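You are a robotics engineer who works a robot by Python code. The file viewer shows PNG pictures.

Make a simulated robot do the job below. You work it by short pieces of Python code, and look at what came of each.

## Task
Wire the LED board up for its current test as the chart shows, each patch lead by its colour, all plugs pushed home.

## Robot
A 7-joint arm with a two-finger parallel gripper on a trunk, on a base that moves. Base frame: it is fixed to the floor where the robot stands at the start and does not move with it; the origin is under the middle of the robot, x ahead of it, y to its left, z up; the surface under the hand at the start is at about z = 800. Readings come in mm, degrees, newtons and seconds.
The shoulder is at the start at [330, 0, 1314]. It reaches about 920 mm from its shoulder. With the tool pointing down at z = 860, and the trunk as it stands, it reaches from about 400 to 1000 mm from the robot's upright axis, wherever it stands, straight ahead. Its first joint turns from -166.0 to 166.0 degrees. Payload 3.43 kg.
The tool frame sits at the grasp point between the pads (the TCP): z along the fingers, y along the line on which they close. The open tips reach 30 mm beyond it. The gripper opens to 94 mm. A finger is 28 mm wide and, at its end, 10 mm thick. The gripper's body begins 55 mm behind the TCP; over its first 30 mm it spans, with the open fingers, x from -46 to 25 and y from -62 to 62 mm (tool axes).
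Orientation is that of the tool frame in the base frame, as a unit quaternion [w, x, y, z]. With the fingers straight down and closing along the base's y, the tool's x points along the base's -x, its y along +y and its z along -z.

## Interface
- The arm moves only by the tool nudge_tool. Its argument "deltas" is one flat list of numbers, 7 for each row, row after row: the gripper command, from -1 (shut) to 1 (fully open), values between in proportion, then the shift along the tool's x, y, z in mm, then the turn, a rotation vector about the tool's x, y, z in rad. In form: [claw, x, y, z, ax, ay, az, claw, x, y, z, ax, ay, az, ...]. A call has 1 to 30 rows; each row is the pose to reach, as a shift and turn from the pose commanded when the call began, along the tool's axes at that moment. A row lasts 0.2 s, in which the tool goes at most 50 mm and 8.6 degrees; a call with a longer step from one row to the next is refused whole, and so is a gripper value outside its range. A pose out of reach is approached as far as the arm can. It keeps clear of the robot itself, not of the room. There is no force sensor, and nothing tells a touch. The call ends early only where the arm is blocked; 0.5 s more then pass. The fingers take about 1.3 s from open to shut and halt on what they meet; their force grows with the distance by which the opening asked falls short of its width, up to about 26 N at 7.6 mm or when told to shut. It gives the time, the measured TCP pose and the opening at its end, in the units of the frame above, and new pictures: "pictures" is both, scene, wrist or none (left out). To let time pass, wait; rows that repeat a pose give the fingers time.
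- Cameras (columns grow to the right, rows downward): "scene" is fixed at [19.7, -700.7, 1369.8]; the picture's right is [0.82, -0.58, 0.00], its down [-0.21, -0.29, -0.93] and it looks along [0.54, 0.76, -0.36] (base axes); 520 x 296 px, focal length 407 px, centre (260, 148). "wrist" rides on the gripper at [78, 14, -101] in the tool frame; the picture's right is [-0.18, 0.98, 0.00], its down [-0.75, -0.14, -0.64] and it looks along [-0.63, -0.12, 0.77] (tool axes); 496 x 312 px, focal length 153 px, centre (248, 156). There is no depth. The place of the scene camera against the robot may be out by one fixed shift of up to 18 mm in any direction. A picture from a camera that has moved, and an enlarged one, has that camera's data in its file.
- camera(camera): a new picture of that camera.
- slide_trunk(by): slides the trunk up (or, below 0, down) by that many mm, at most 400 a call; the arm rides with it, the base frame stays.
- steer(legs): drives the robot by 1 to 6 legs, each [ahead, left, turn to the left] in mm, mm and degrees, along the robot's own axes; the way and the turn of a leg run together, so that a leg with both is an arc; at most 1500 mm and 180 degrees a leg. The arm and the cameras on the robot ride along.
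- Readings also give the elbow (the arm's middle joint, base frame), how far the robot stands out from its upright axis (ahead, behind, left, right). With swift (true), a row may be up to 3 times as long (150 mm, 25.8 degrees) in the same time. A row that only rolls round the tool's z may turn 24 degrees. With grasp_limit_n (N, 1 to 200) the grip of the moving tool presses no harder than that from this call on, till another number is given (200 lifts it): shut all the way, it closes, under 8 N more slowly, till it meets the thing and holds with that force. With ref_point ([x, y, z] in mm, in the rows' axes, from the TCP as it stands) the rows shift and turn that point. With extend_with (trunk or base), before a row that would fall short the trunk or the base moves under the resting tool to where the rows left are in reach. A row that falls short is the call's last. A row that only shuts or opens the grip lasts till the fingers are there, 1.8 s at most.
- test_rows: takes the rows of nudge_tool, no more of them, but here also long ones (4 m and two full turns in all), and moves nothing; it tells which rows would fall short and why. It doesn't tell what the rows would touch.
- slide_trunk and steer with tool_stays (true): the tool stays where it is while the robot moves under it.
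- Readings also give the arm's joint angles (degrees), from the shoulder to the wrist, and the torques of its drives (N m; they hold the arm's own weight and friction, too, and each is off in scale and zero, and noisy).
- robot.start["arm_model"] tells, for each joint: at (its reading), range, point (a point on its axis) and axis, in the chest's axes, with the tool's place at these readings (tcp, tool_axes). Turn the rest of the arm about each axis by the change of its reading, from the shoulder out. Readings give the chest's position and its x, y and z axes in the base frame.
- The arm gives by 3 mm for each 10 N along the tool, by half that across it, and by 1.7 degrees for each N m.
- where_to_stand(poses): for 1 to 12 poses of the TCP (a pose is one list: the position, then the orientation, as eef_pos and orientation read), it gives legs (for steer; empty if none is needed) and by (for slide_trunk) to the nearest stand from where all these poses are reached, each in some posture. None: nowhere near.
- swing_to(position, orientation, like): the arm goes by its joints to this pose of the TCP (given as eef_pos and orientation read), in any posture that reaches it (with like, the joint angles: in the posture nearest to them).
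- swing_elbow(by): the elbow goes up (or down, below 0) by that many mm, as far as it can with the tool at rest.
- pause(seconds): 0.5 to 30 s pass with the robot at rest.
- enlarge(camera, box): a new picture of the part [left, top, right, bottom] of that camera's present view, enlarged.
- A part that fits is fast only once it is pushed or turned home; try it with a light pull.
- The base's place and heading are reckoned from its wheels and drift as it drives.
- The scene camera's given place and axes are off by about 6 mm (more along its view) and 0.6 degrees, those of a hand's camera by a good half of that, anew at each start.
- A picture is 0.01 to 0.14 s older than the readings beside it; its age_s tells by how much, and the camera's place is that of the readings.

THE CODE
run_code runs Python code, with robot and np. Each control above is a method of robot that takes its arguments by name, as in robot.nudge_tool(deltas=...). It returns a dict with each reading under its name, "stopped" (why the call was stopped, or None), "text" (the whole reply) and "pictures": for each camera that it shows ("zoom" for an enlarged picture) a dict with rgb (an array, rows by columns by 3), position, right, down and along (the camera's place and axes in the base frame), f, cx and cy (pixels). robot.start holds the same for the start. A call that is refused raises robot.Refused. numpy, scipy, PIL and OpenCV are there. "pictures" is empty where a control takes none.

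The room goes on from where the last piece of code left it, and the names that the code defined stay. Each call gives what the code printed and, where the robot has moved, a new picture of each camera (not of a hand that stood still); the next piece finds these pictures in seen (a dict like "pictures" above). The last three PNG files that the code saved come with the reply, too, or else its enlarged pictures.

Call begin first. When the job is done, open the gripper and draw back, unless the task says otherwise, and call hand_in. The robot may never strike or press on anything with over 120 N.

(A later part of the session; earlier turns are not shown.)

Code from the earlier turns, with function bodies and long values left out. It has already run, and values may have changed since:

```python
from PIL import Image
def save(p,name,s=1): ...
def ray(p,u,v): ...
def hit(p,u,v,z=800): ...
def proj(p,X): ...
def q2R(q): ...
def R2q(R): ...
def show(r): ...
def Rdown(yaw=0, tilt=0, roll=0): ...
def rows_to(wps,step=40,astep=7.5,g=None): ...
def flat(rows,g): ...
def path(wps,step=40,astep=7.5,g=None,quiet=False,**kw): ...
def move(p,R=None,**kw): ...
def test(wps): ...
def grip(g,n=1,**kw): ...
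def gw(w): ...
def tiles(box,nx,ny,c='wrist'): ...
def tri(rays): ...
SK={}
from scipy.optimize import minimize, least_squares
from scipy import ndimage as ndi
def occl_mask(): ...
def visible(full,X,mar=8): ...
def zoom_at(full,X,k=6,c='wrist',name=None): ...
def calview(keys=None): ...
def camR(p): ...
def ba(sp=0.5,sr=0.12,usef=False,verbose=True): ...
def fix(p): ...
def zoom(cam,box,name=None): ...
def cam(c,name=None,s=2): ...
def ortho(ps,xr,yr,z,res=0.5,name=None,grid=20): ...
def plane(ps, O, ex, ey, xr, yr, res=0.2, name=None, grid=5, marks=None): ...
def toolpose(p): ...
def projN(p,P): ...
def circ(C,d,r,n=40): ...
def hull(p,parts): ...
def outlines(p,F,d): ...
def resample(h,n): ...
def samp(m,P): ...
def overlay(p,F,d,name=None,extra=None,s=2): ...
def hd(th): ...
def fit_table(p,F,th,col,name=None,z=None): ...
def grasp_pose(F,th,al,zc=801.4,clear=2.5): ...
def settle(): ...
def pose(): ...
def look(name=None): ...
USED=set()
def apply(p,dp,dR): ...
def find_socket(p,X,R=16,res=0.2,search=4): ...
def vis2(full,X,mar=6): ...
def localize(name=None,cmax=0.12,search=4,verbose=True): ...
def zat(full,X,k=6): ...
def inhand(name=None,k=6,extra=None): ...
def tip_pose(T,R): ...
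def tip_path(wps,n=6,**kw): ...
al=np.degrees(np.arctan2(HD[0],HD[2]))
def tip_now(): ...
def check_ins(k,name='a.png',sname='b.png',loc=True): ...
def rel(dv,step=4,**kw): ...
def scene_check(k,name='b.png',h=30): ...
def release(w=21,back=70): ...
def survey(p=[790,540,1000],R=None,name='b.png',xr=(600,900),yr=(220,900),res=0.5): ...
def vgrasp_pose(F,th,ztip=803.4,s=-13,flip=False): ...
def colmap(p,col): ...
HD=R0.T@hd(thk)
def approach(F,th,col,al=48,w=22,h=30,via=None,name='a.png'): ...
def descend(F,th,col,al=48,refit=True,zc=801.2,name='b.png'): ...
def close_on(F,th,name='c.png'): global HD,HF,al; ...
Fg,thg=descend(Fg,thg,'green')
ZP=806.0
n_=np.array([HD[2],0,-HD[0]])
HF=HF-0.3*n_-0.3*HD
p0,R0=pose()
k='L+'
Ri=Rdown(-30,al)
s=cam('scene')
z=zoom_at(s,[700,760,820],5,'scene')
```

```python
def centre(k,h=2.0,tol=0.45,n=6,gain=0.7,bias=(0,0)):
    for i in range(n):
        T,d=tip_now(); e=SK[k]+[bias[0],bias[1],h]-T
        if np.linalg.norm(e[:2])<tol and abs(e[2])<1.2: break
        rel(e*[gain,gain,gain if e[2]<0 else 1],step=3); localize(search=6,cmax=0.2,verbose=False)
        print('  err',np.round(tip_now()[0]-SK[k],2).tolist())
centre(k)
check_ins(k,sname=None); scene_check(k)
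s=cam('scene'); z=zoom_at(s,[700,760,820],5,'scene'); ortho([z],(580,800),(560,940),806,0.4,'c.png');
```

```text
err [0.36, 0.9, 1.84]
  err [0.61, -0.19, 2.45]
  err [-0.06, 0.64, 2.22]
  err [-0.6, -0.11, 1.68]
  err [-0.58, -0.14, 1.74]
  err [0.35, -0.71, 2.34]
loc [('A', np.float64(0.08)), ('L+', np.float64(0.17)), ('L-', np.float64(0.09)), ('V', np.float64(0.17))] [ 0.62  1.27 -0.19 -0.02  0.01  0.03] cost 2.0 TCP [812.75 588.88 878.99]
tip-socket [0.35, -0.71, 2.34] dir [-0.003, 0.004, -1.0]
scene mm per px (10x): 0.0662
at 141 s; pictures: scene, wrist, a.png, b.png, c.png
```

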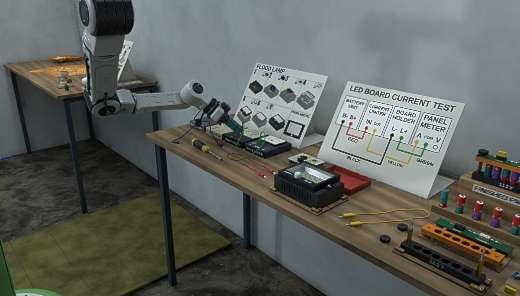

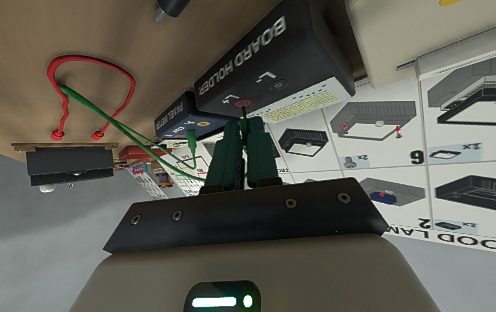

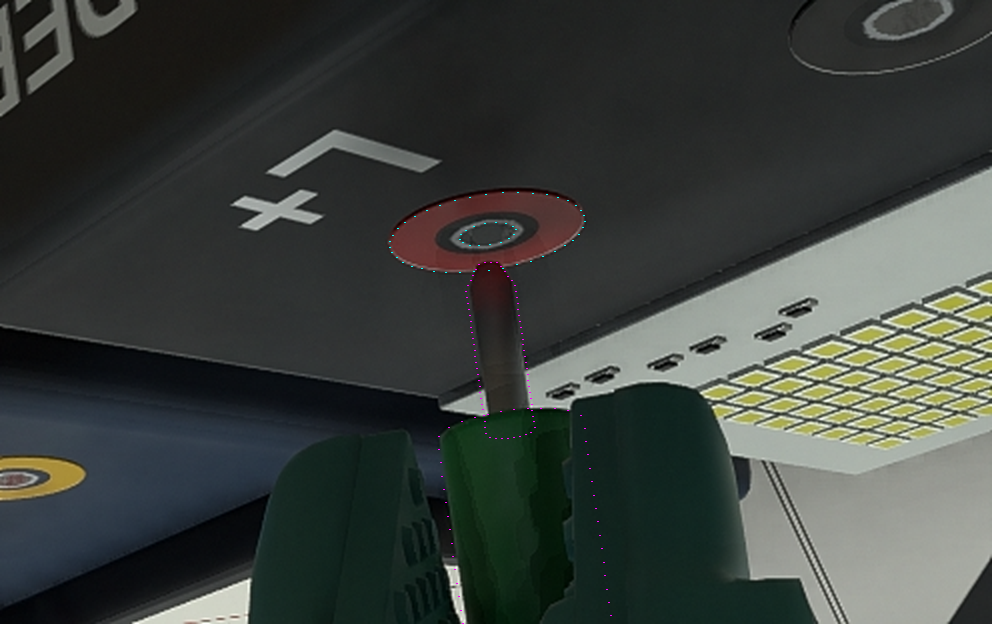

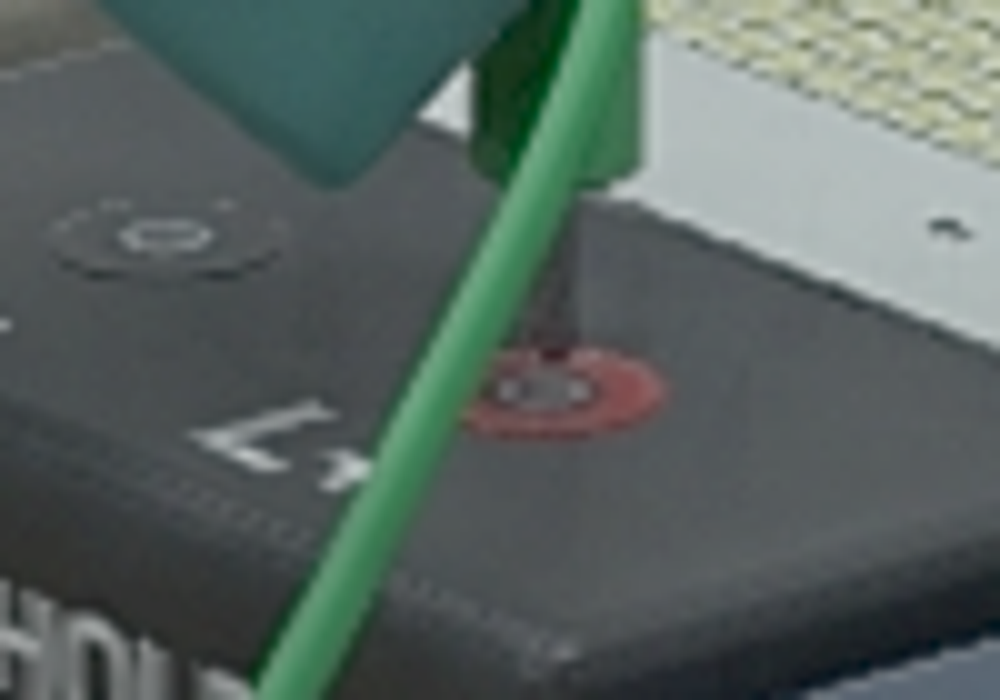

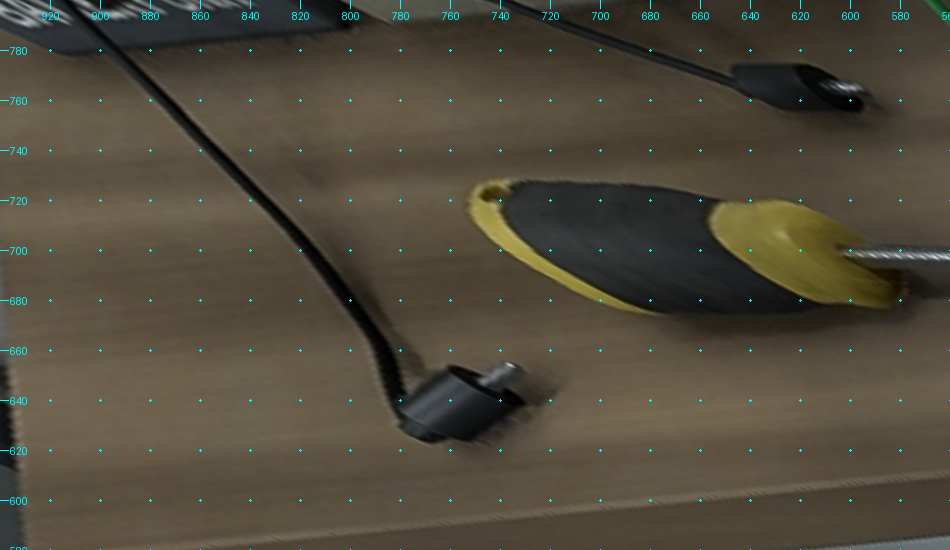

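```python
r=rel([-0.15,0.35,-8],step=2); print(r['joint torques'])
check_ins(k,sname=None); scene_check(k)
```

```text
[-0.26, 8.93, -7.5, 5.17, -0.71, 0.24, 0.19]
loc [('A', np.float64(0.1)), ('L-', np.float64(0.12)), ('V', np.float64(0.17))] [-0.43 -0.12 -0.12 -0.02 -0.01  0.04] cost 0.2 TCP [812.21 589.71 872.69]
tip-socket [0.03, -0.02, -3.8] dir [0.002, 0.001, -1.0]
scene mm per px (10x): 0.0662
at 142 s; pictures: scene, wrist, a.png, b.png
```

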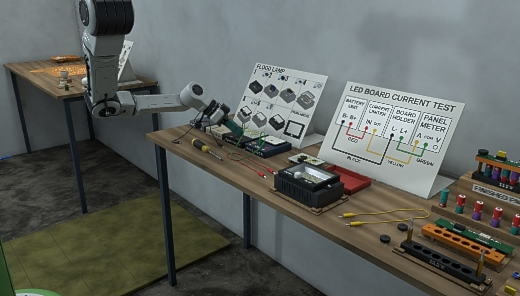

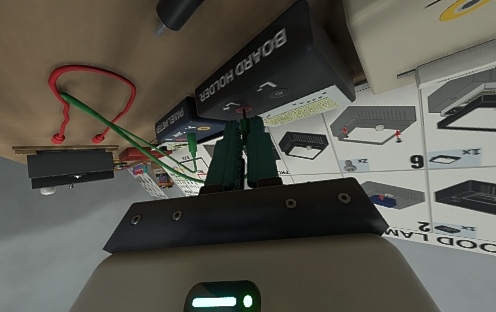

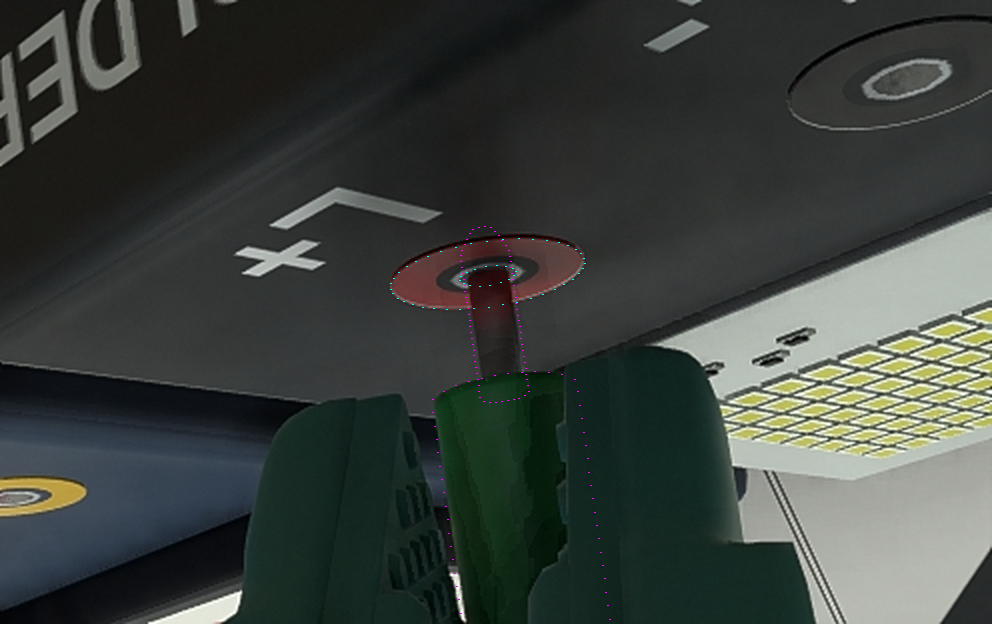

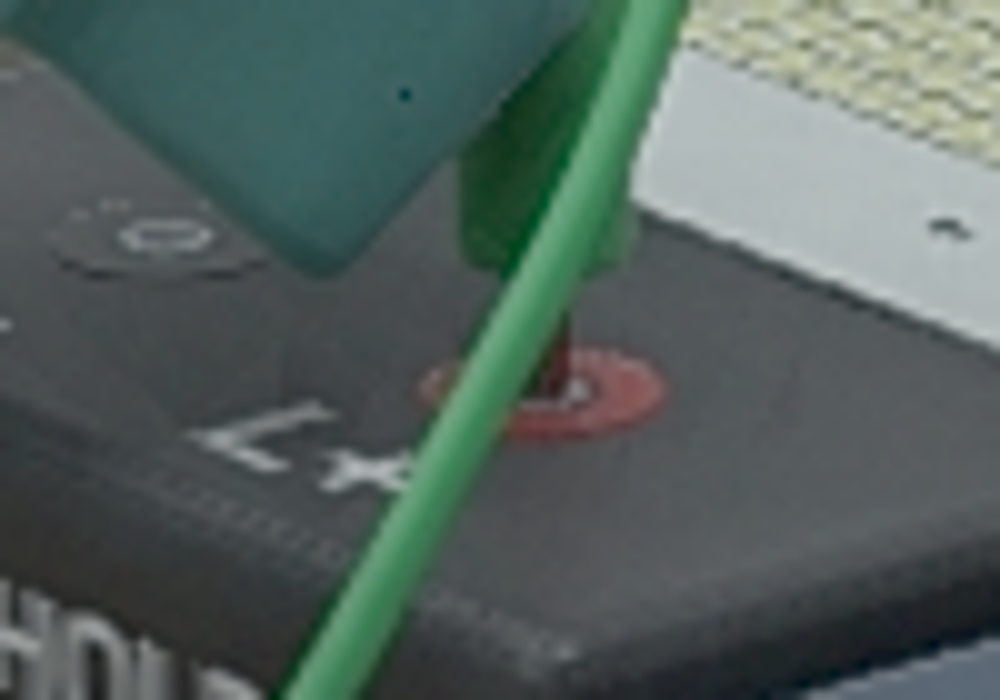

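```python
def push(k,steps=(-14,-3,-2)):
    for s_ in steps:
        r=rel([0,0,s_],step=2); localize(search=6,cmax=0.22,verbose=False)
        print('push',s_,'tip',np.round(tip_now()[0]-SK[k],2).tolist(),r['joint torques'],r['stopped'])
        if r['stopped']: break
push(k)
check_ins(k,sname=None); scene_check(k)
```

```text
push -14 tip [1.08, -0.33, -13.93] [-0.96, 8.07, -3.66, 2.0, 0.39, -0.42, 0.15] None
push -3 tip [0.79, -0.29, -13.94] [-0.75, 7.56, -1.89, -0.13, 1.11, -0.98, 0.13] None
push -2 tip [0.99, -0.4, -15.78] [-0.62, 8.06, -1.51, 0.0, 1.39, -1.15, 0.0] None
loc [('L-', np.float64(0.09))] [-0.74  0.99 -0.33  0.02  0.01  0.05] cost 0.9 TCP [812.35 589.92 860.1 ]
tip-socket [0.99, -0.4, -15.78] dir [0.021, -0.011, -1.0]
scene mm per px (10x): 0.0662
at 145 s; pictures: scene, wrist, a.png, b.png
```

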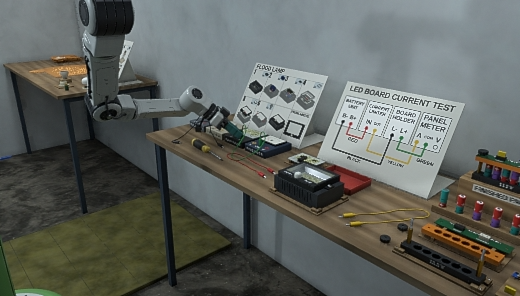

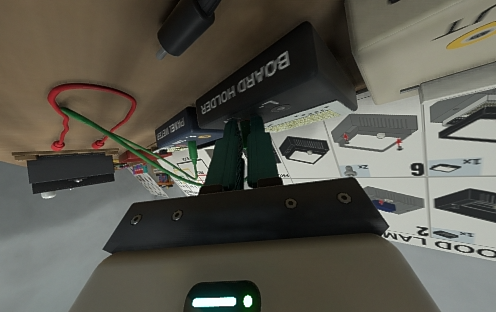

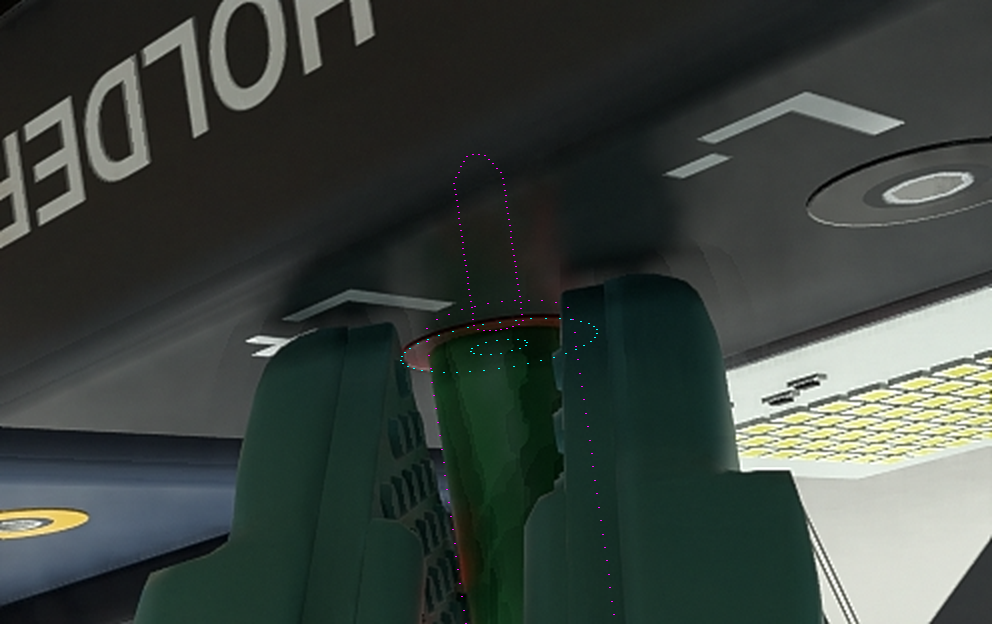

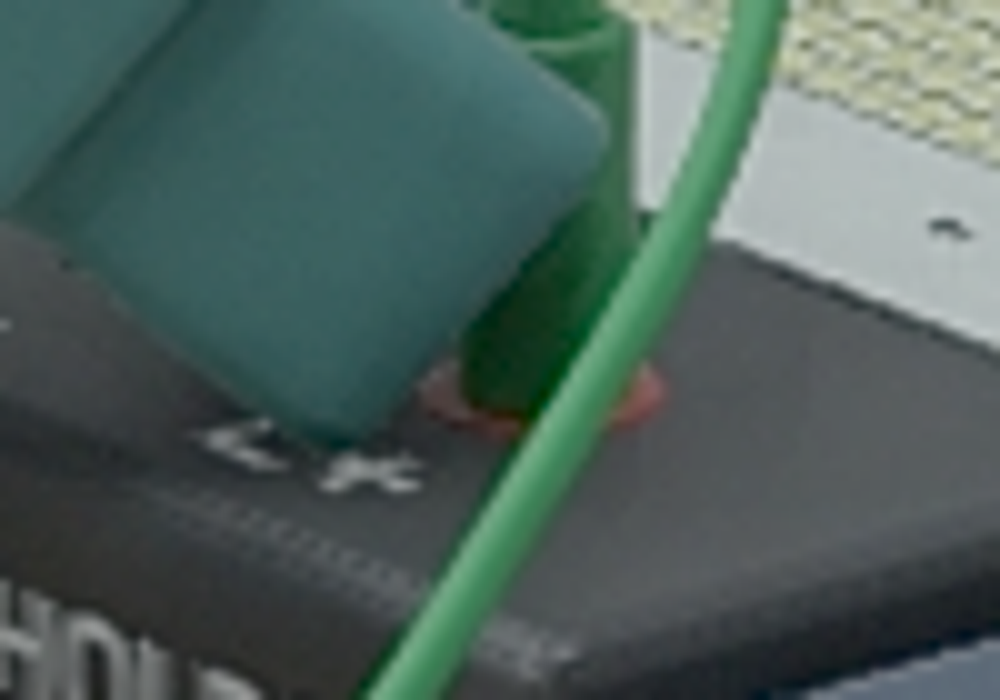

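```python
rel([0,0,8],step=2); release(); USED.add('L+')
full=look(); z=zoom_at(full,SK[k]+[0,0,15],5,name='a.png')
p0,R0=pose(); move(p0-R0[:,2]*50+[0,0,50],None,step=15,quiet=True)
T=survey([760,690,1010],Rdown(15,0),xr=(580,900),yr=(400,960),res=0.42)
zoom_at(cam('scene'),[760,660,830],4,'scene','c.png');
```

```text
width 20.6 None
t 151.7 pos [761.1, 690.6, 1010.3] q [-0.002, -0.13, 0.992, 0.0] w 93.8 stop None
   J [-78.5, 71.3, 83.7, 86.1, -70.8, -94.9, -20.7] elb [439.9, 752.7, 1200.7] base [0.8, 412.0, 0.3] chest [330.5, 413.7, 1316.3]
at 152 s; pictures: scene, wrist, a.png, b.png, c.png
```

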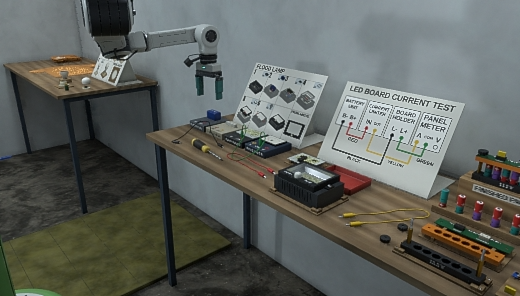

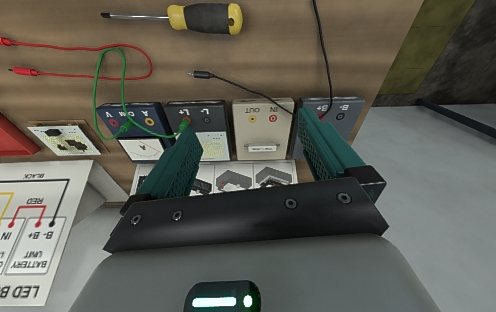

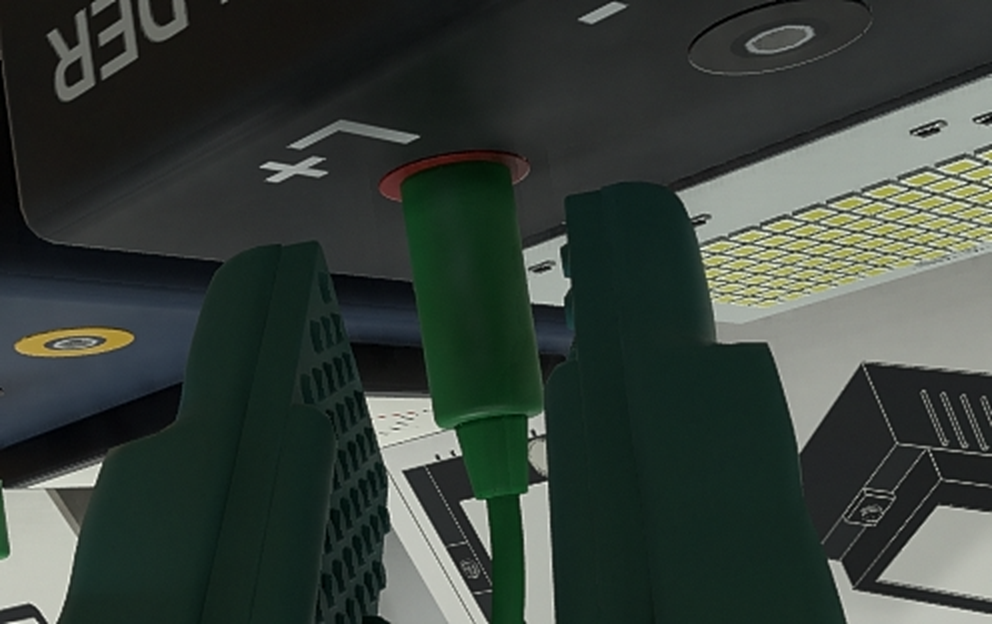

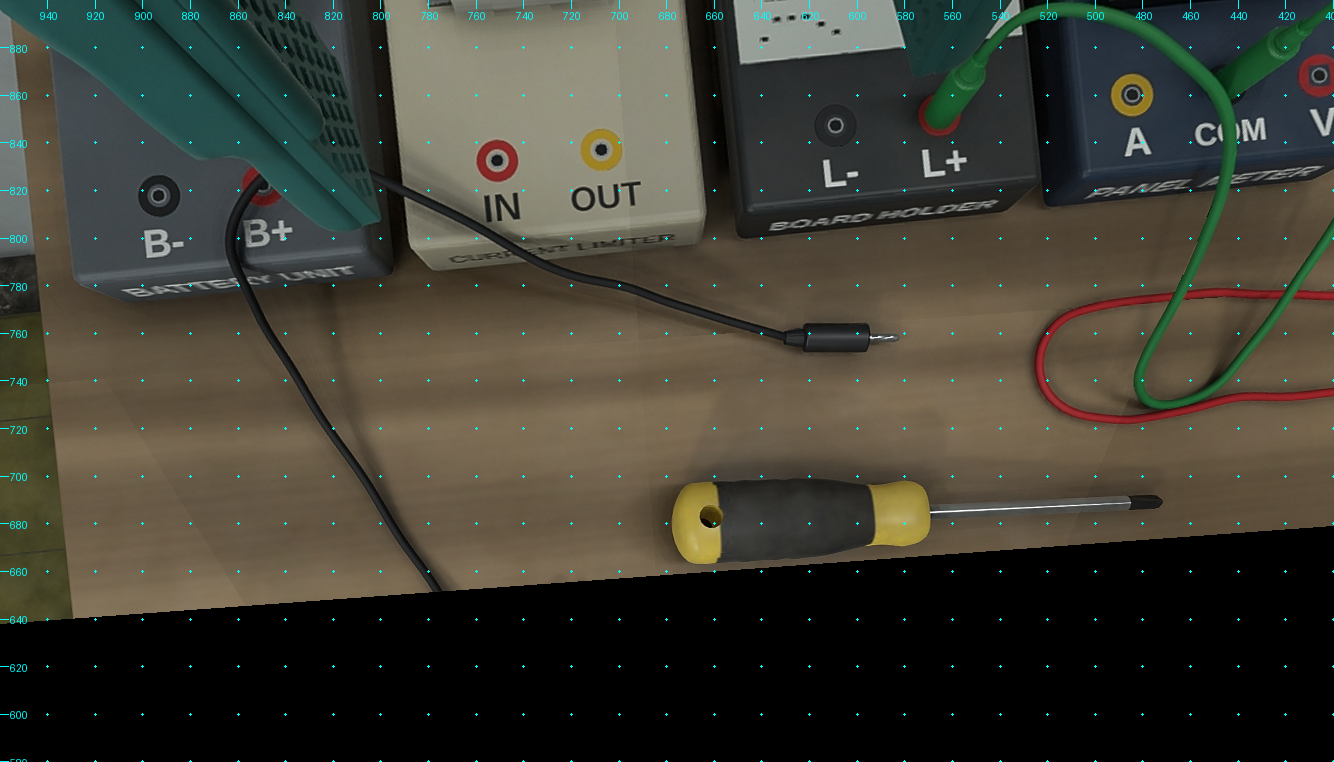

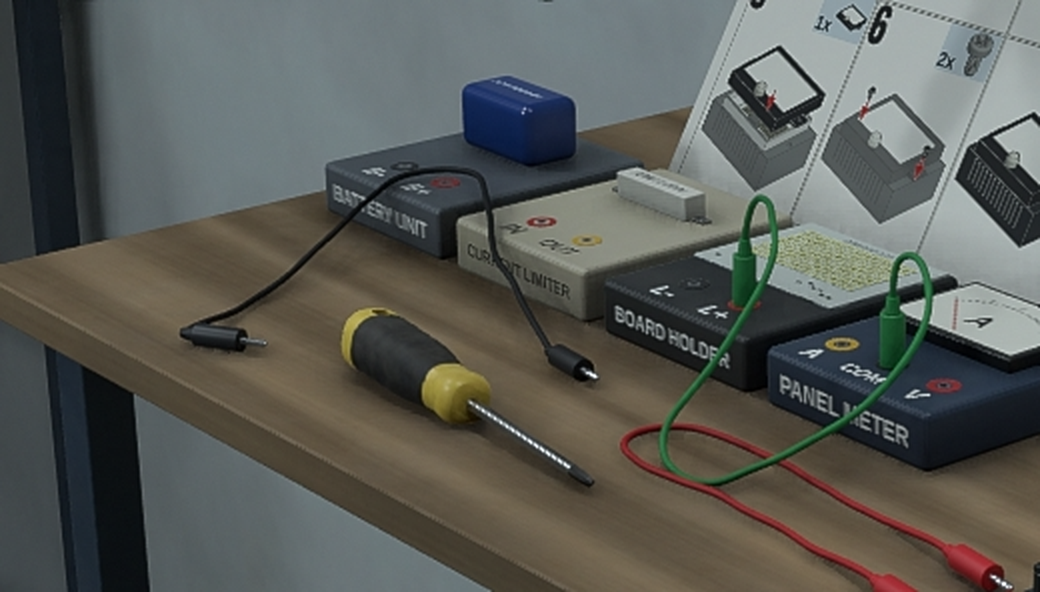

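```python
move([680,760,980],Rdown(60,0),quiet=True)
full=localize()
z=zat(full,[640,750,806],4); ortho([z],(600,700),(700,820),806,0.15,'b.png',10);
```

```text
loc [('L-', np.float64(0.03)), ('OUT', np.float64(0.01)), ('B-', np.float64(0.03))] [-0.35 -0.77 -1.3  -0.08 -0.01  0.07] cost 0.6 TCP [680.86 759.9  979.76]
at 154 s; pictures: scene, wrist, b.png
```

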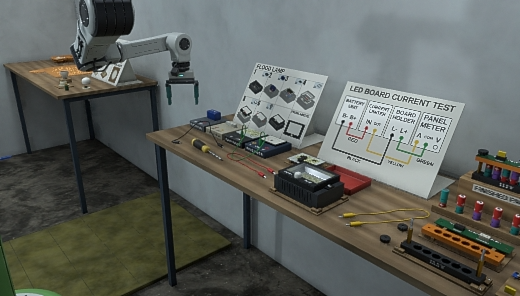

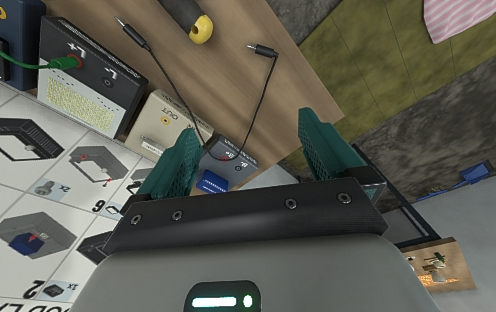

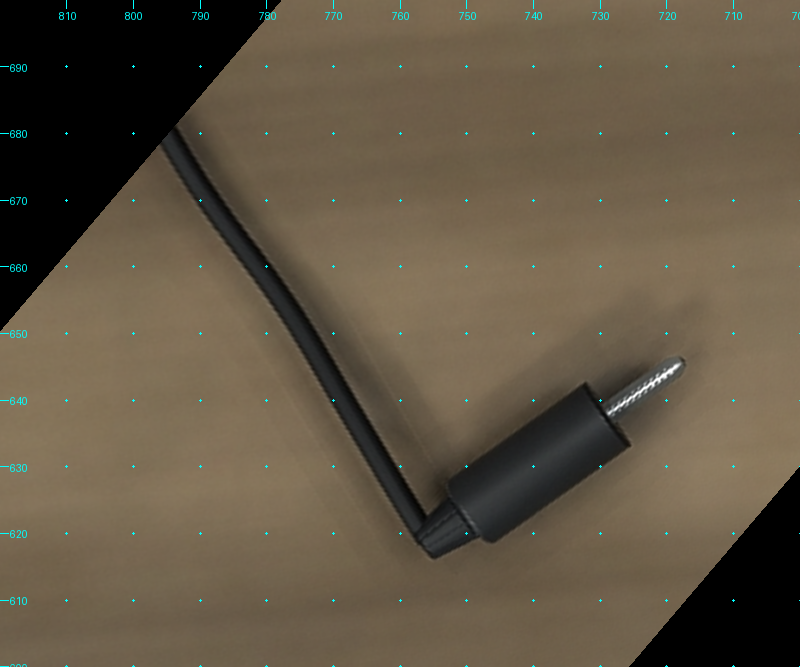

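```python
def fit_table(p,F,th,col,name=None,z=None):
    z=ZP if z is None else z
    x=np.array([F[0],F[1],th],float)
    mmpx=np.linalg.norm(np.array([F[0],F[1],z])-p['position'])/p['f']
    if col=='black':
        m0=-np.log(np.asarray(p['rgb']).astype(float)[...,0]+8)*0.5+0.5*colmap(p,col)
    else: m0=colmap(p,col)
    for sg in (1.5,0.6,0.25):
        m=ndi.gaussian_filter(m0,sg/mmpx); e=max(1.0,sg/mmpx)
        def cost(x):
            h=outlines(p,np.array([x[0],x[1],z]),hd(x[2]))[0]; P,N=resample(h,160)
            return -(samp(m,P-e*N)-samp(m,P+e*N)).mean()
        o=minimize(cost,x,method='Nelder-Mead',options=dict(xatol=0.02,fatol=1e-5,initial_simplex=x+np.vstack([np.zeros(3),np.diag([sg,sg,3*sg])]))); x=o.x
    F=np.array([x[0],x[1],z])
    if name: overlay(p,F,hd(x[2]),name)
    print('plug F',np.round(F,2).tolist(),'heading %.1f score %.2f'%(x[2],-o.fun)); return F,x[2]
BR=5.9; BL=25.8
Fk,thk=fit_table(z,np.array([637.8,728.8,ZP]),-54.4,'black')
p,R=grasp_pose(Fk,thk,48); test([(p+[0,0,110],Rdown(95,-20)),(p+[0,0,80],R),(p,R)])
Fk,thk=approach(Fk,thk,'black',w=26,via=[(p+[0,0,110],Rdown(95,-20))])
```

```text
plug F [637.75, 729.18, 806.0] heading -54.7 score 0.42
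every row is in reach
t 156.6 pos [618.4, 755.5, 864.9] q [0.161, 0.828, -0.432, 0.318] w 25.8 stop None
   J [-109.5, 40.5, 75.7, 69.6, -80.7, -90.2, -79.2] elb [280.1, 659.6, 1042.9] base [0.8, 412.0, 0.3] chest [330.8, 414.1, 1315.5]
loc [('IN', np.float64(0.05)), ('OUT', np.float64(0.05)), ('B-', np.float64(0.09))] [-0.03 -1.4   0.82 -0.11  0.01  0.03] cost 1.2 TCP [617.71 756.04 864.21]
plug F [638.02, 728.81, 806.0] heading -54.8 score 0.34
at 157 s; pictures: scene, wrist, a.png
```

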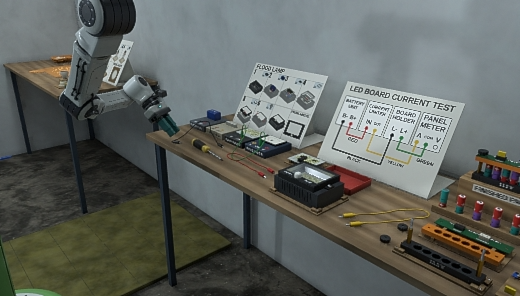

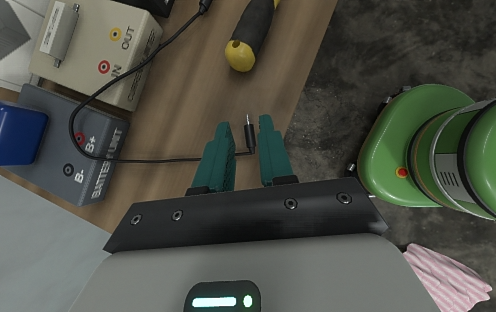

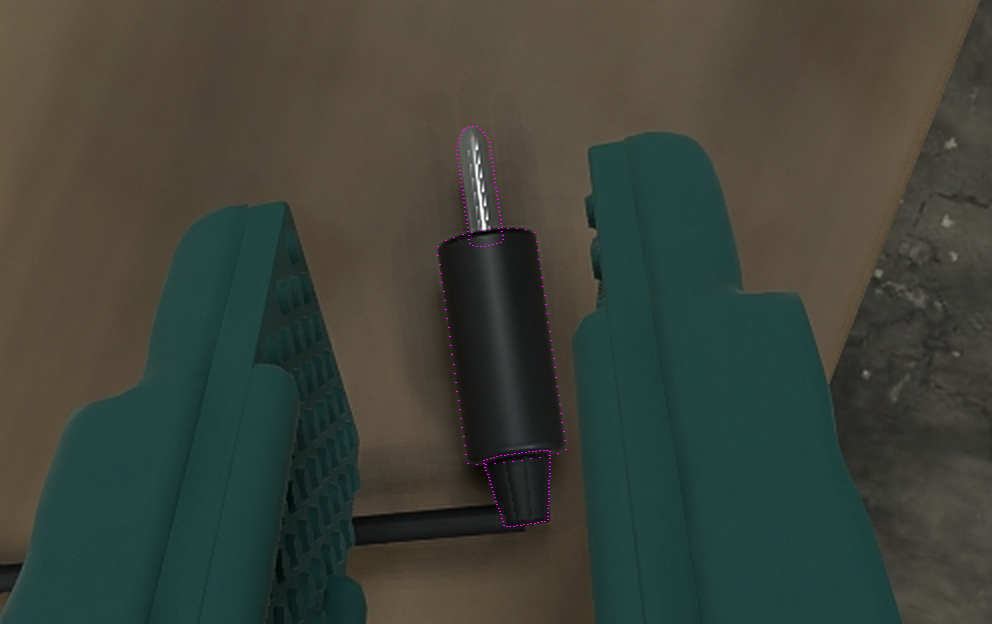

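```python
Fk,thk=descend(Fk,thk,'black')
```

```text
loc [('IN', np.float64(0.06)), ('OUT', np.float64(0.04)), ('B-', np.float64(0.11))] [ 0.16 -0.84  0.27  0.01 -0.04  0.01] cost 1.7 TCP [618.86 756.07 836.82]
plug F [637.87, 728.86, 806.0] heading -56.3 score 0.25
loc [('IN', np.float64(0.07)), ('OUT', np.float64(0.04))] [ 0.02 -1.01  0.43  0.04 -0.04 -0.07] cost 0.9 TCP [618.95 756.22 833.44]
left to go [0.59, 0.06, -0.58] corner [624.3 748.2 801.8]
at 158 s; pictures: scene, wrist, b.png
```

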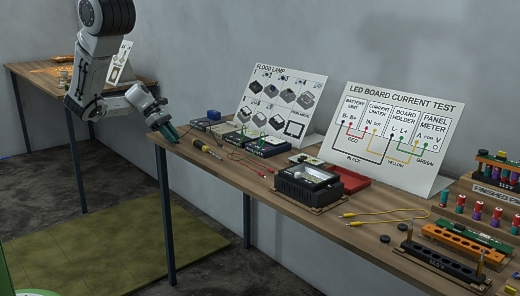

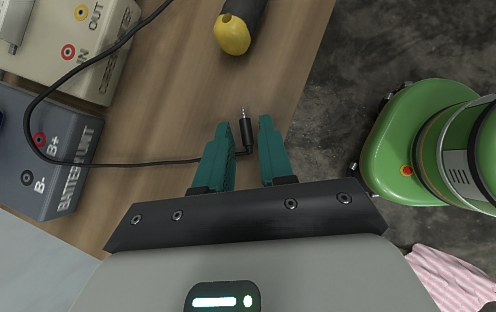

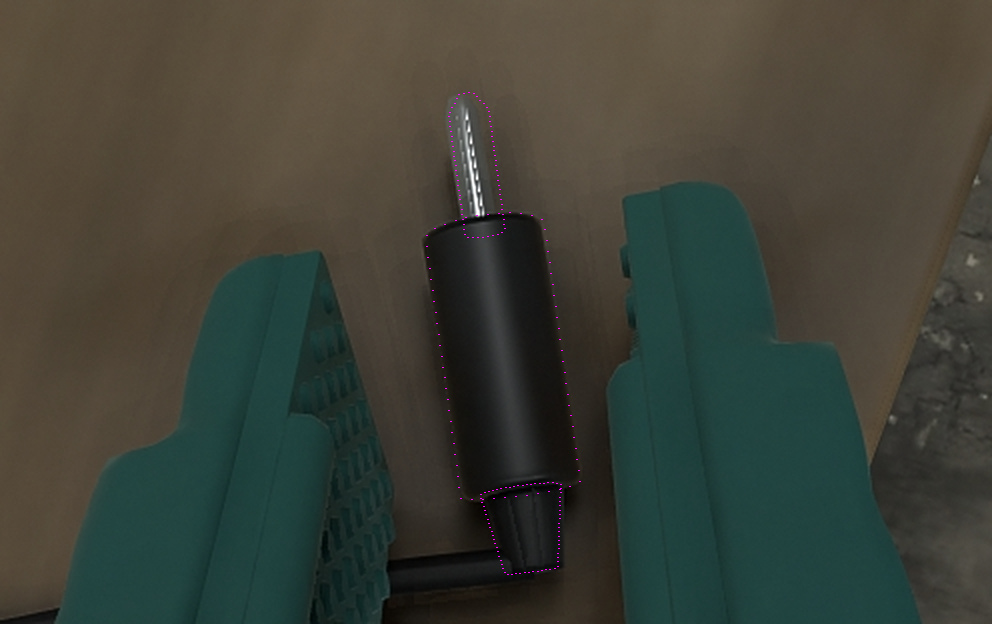

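```python
rel([0.4,0,-0.5]); close_on(Fk,thk,None)
p0,R0=pose()
r=move(p0+[0,0,70],None,step=12,quiet=True)
inhand('a.png',4)
r=tip_path([([640,790,930],Rdown(80,-10)),([670,850,930],Rdown(35,25)),([700,880,920],Rdown(6,al))],step=18,astep=7)
inhand('b.png',4)
zoom_at(cam('scene'),[740,760,860],4,'scene','c.png');
```

```text
width 10.3 None
loc [('IN', np.float64(0.07)), ('OUT', np.float64(0.05))] [ 0.03 -1.07  0.42  0.04 -0.04 -0.07] cost 1.0 TCP [619.05 756.21 833.13]
HF [6.56, -0.39, 42.37] [0.744, 0.002, 0.668]
t 167.3 pos [673.1, 876.4, 967.9] q [0.406, -0.045, 0.913, 0.023] w 10.3 stop None
   J [-116.0, 55.0, 87.1, 83.5, -82.1, -47.4, 38.4] elb [233.1, 705.9, 1105.6] base [0.8, 412.0, 0.3] chest [331.3, 412.7, 1316.9]
at 167 s; pictures: scene, wrist, a.png, b.png, c.png
```

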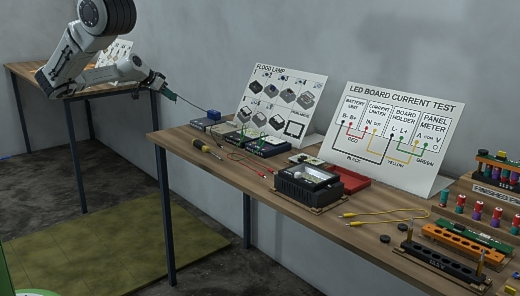

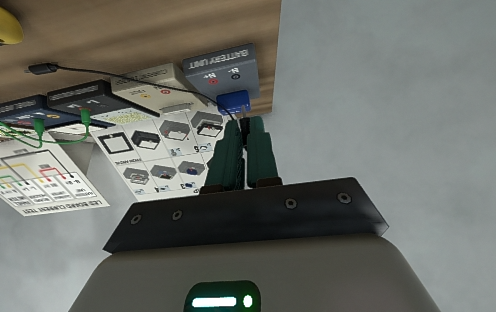

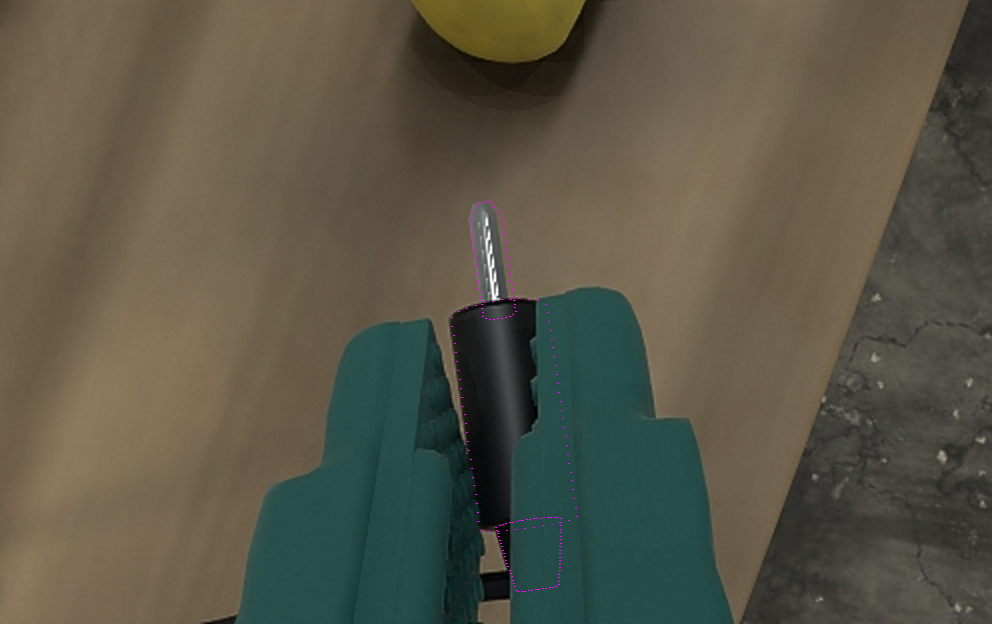

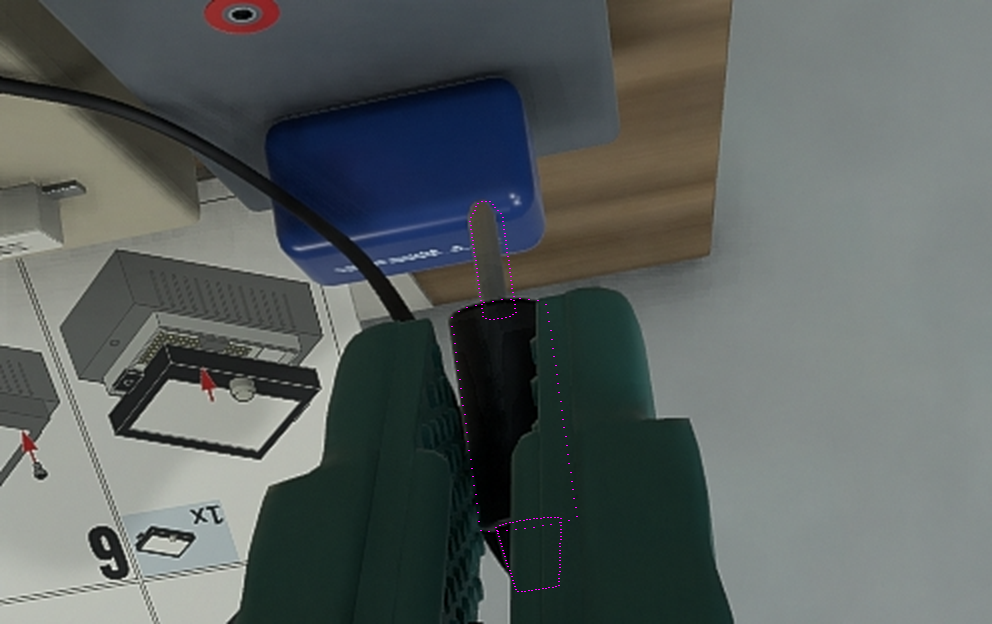

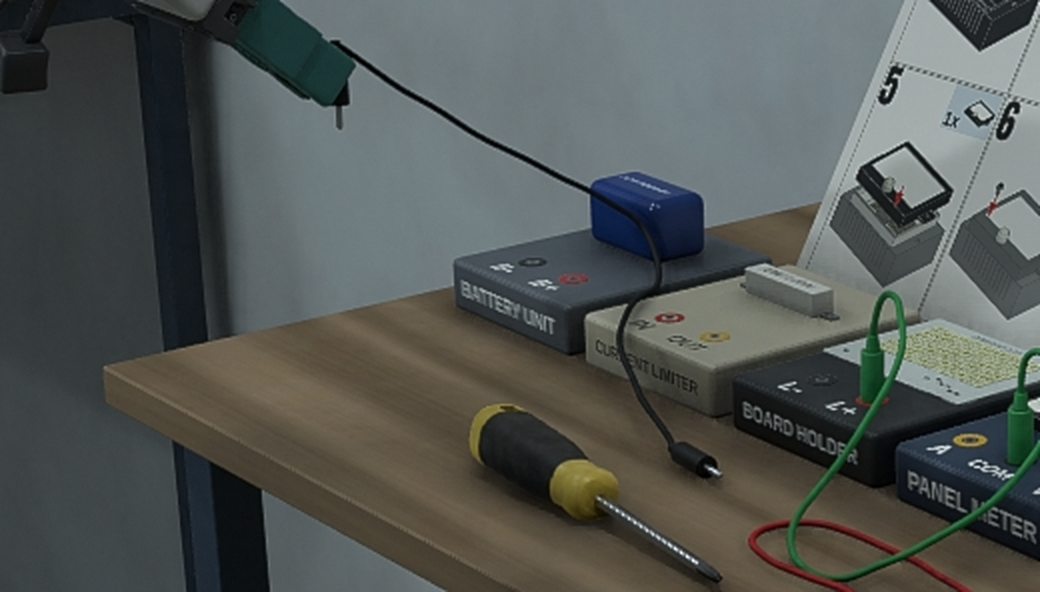

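```python
ims=[]
def snap(X,k=5):
    z=zoom_at(cam('scene'),X,k,'scene'); return np.asarray(z['rgb']).astype('uint8')
for yaw in (-25,-60,-95):
    r=tip_path([([700,860,930],Rdown(yaw,al))],step=18,astep=6)
    ims.append(snap([740,780,890],4))
    if r['stopped']: break
while len(ims)<4: ims.append(ims[0]*0)
Image.fromarray(np.vstack([np.hstack(ims[:2]),np.hstack(ims[2:])])).save('a.png')
```

```text
t 169.0 pos [676.1, 871.0, 976.5] q [0.397, 0.199, 0.891, -0.089] w 10.3 stop None
   J [-105.5, 57.4, 80.9, 64.9, -104.0, -68.5, 78.6] elb [280.6, 727.2, 1122.3] base [0.8, 412.0, 0.3] chest [330.6, 414.0, 1317.6]
t 170.8 pos [685.6, 884.0, 976.5] q [0.355, 0.454, 0.792, -0.203] w 10.3 stop None
   J [-79.8, 67.2, 78.1, 20.8, -112.4, -98.0, 121.6] elb [429.0, 747.4, 1178.8] base [0.8, 412.0, 0.3] chest [330.6, 414.1, 1317.5]
t 171.6 pos [688.7, 884.2, 977.1] q [0.345, 0.481, 0.777, -0.216] w 10.3 stop None
   J [-70.3, 70.2, 86.8, 2.7, -120.9, -103.7, 133.0] elb [485.0, 729.7, 1193.1] base [0.8, 412.0, 0.3] chest [331.1, 413.9, 1315.2]
at 172 s; pictures: scene, wrist, a.png
```

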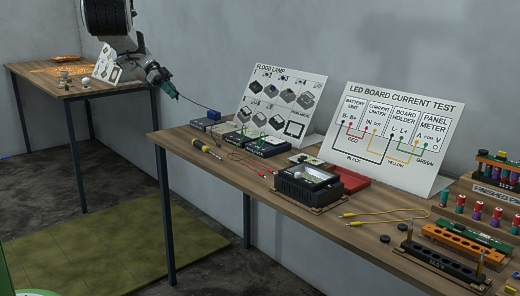

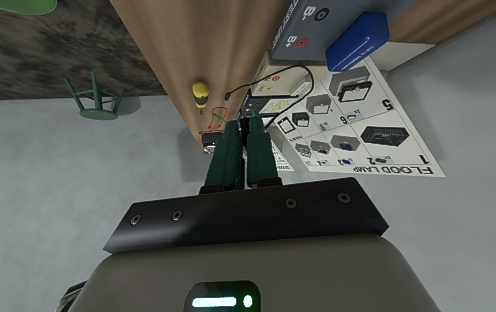

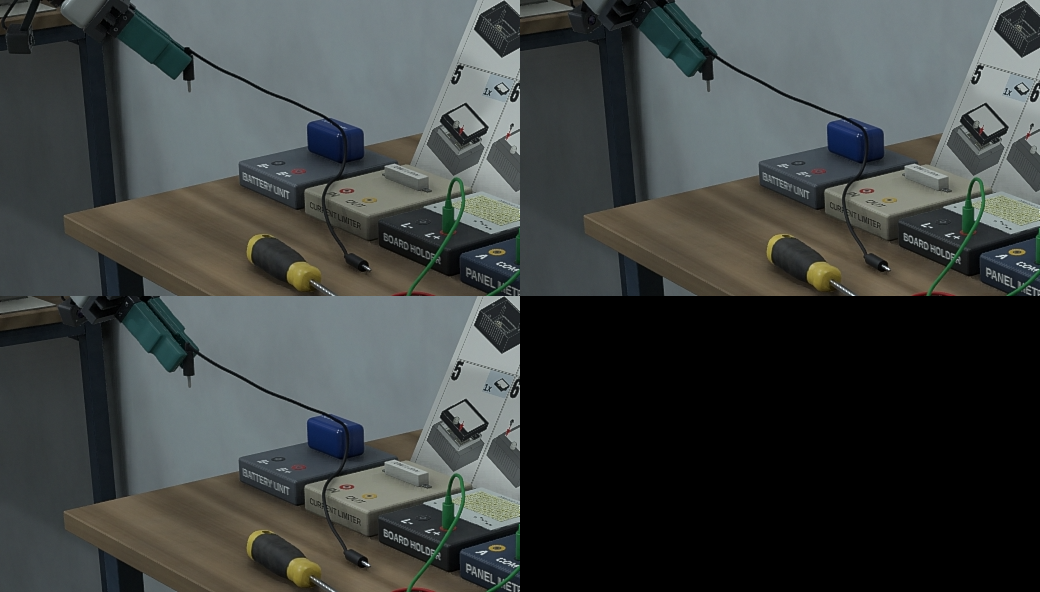

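```python
k='B-'; Ri=Rdown(0,al)
r=tip_path([([700,850,930],Rdown(-30,al)),([740,860,910],Ri),(SK[k]+[-10,0,50],Ri),(SK[k]+[0,0,12],Ri)],step=15,astep=6)
check_ins(k,sname=None); scene_check(k)
zoom_at(cam('scene'),[790,760,850],4,'scene','c.png');
```

```text
t 176.8 pos [778.0, 874.0, 890.1] q [0.409, 0.0, 0.913, -0.003] w 10.3 stop None
   J [-92.3, 45.8, 70.1, 57.6, -83.1, -46.9, 57.8] elb [356.6, 689.8, 1068.1] base [0.8, 412.0, 0.3] chest [331.4, 413.9, 1317.2]
loc [('L-', np.float64(0.11)), ('B+', np.float64(0.11)), ('B-', np.float64(0.1))] [0.61 0.6  0.17 0.11 0.   0.08] cost 1.2 TCP [777.4  874.91 890.07]
tip-socket [-0.31, 0.98, 12.96] dir [0.001, -0.002, -1.0]
scene mm per px (10x): 0.0757
at 177 s; pictures: scene, wrist, a.png, b.png, c.png
```

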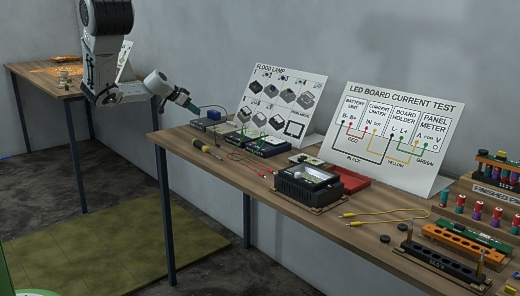

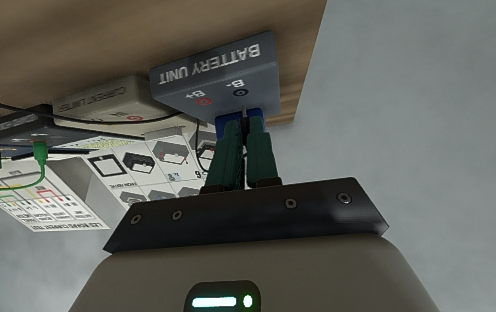

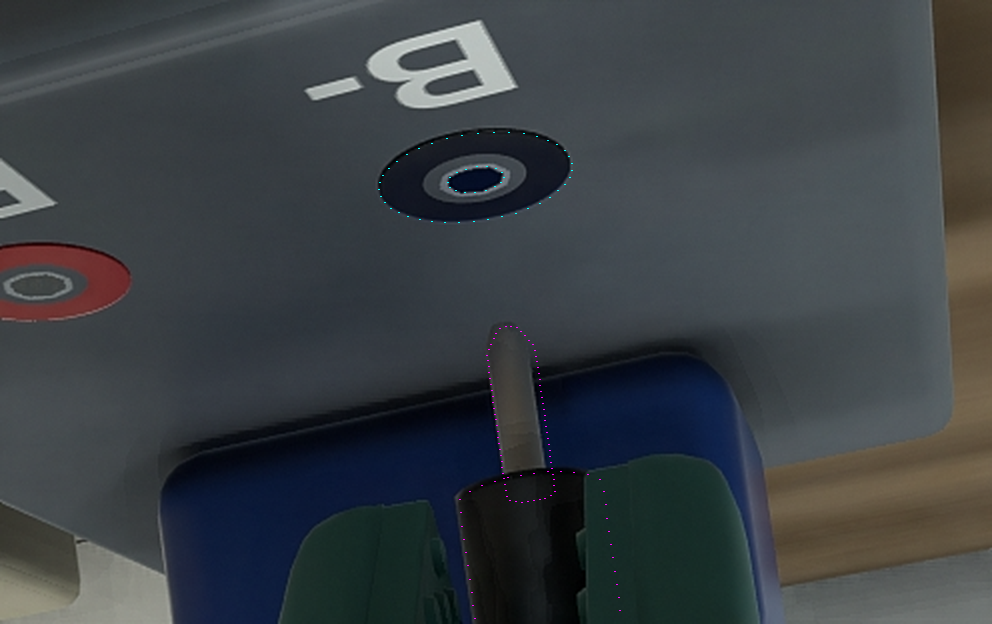

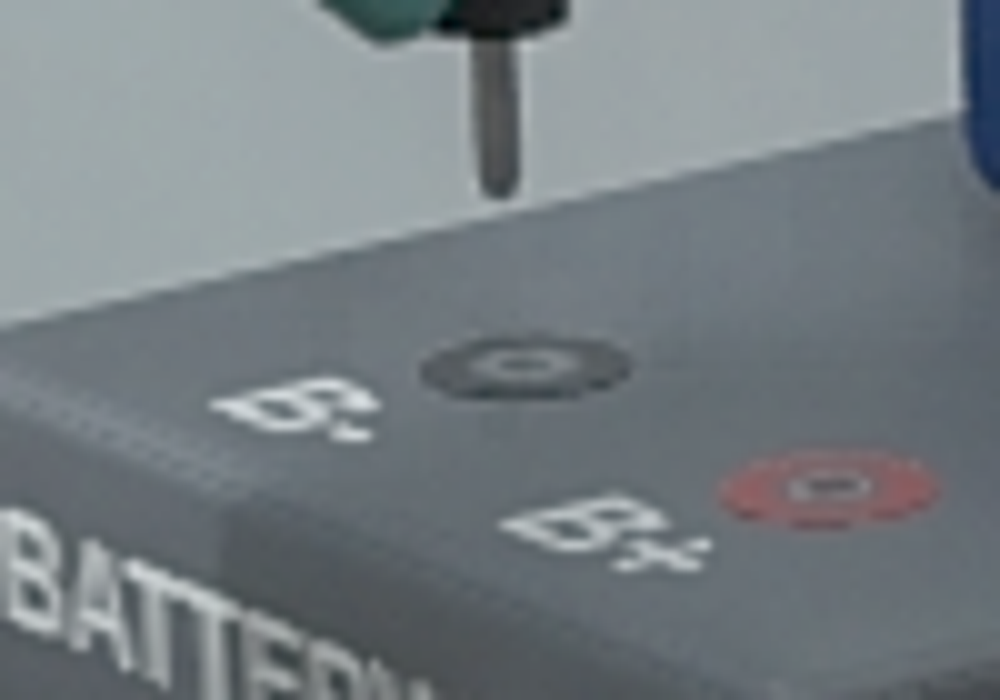

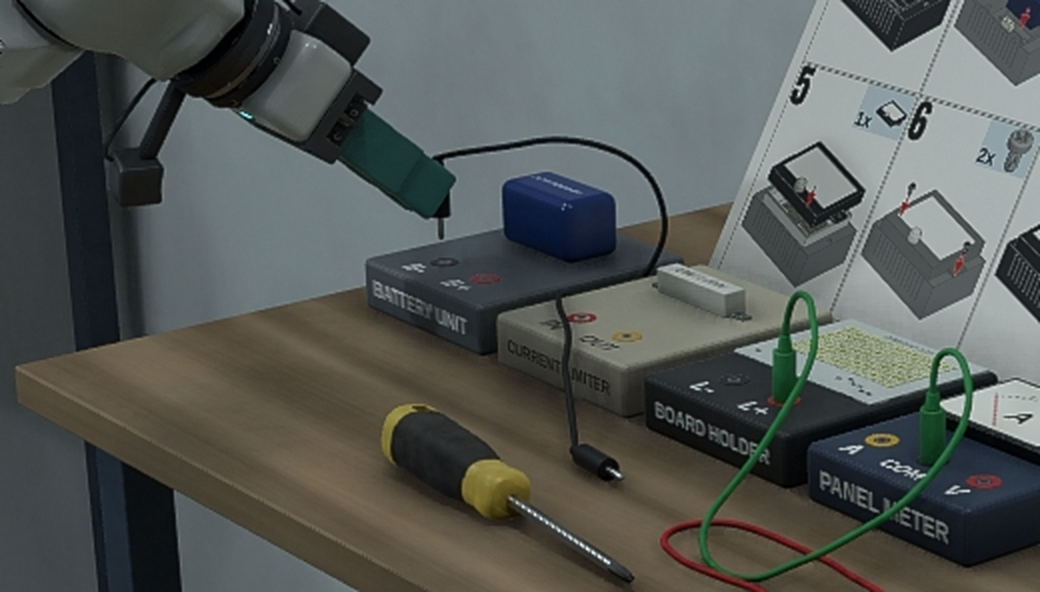

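```python
HF[1]=-0.25
localize(search=6,cmax=0.2,verbose=False)
centre(k,n=3,bias=(0.4,0),gain=0.85)
check_ins(k,sname=None); scene_check(k)
```

```text
err [0.95, -0.41, 3.22]
  err [-0.6, -0.07, 2.69]
  err [1.07, -0.37, 1.47]
loc [('L-', np.float64(0.1)), ('B+', np.float64(0.14))] [-0.09 -0.67 -0.38  0.04  0.01 -0.03] cost 0.1 TCP [778.7  873.95 878.54]
tip-socket [1.07, -0.36, 1.47] dir [0.003, -0.002, -1.0]
scene mm per px (10x): 0.0757
at 179 s; pictures: scene, wrist, a.png, b.png
```

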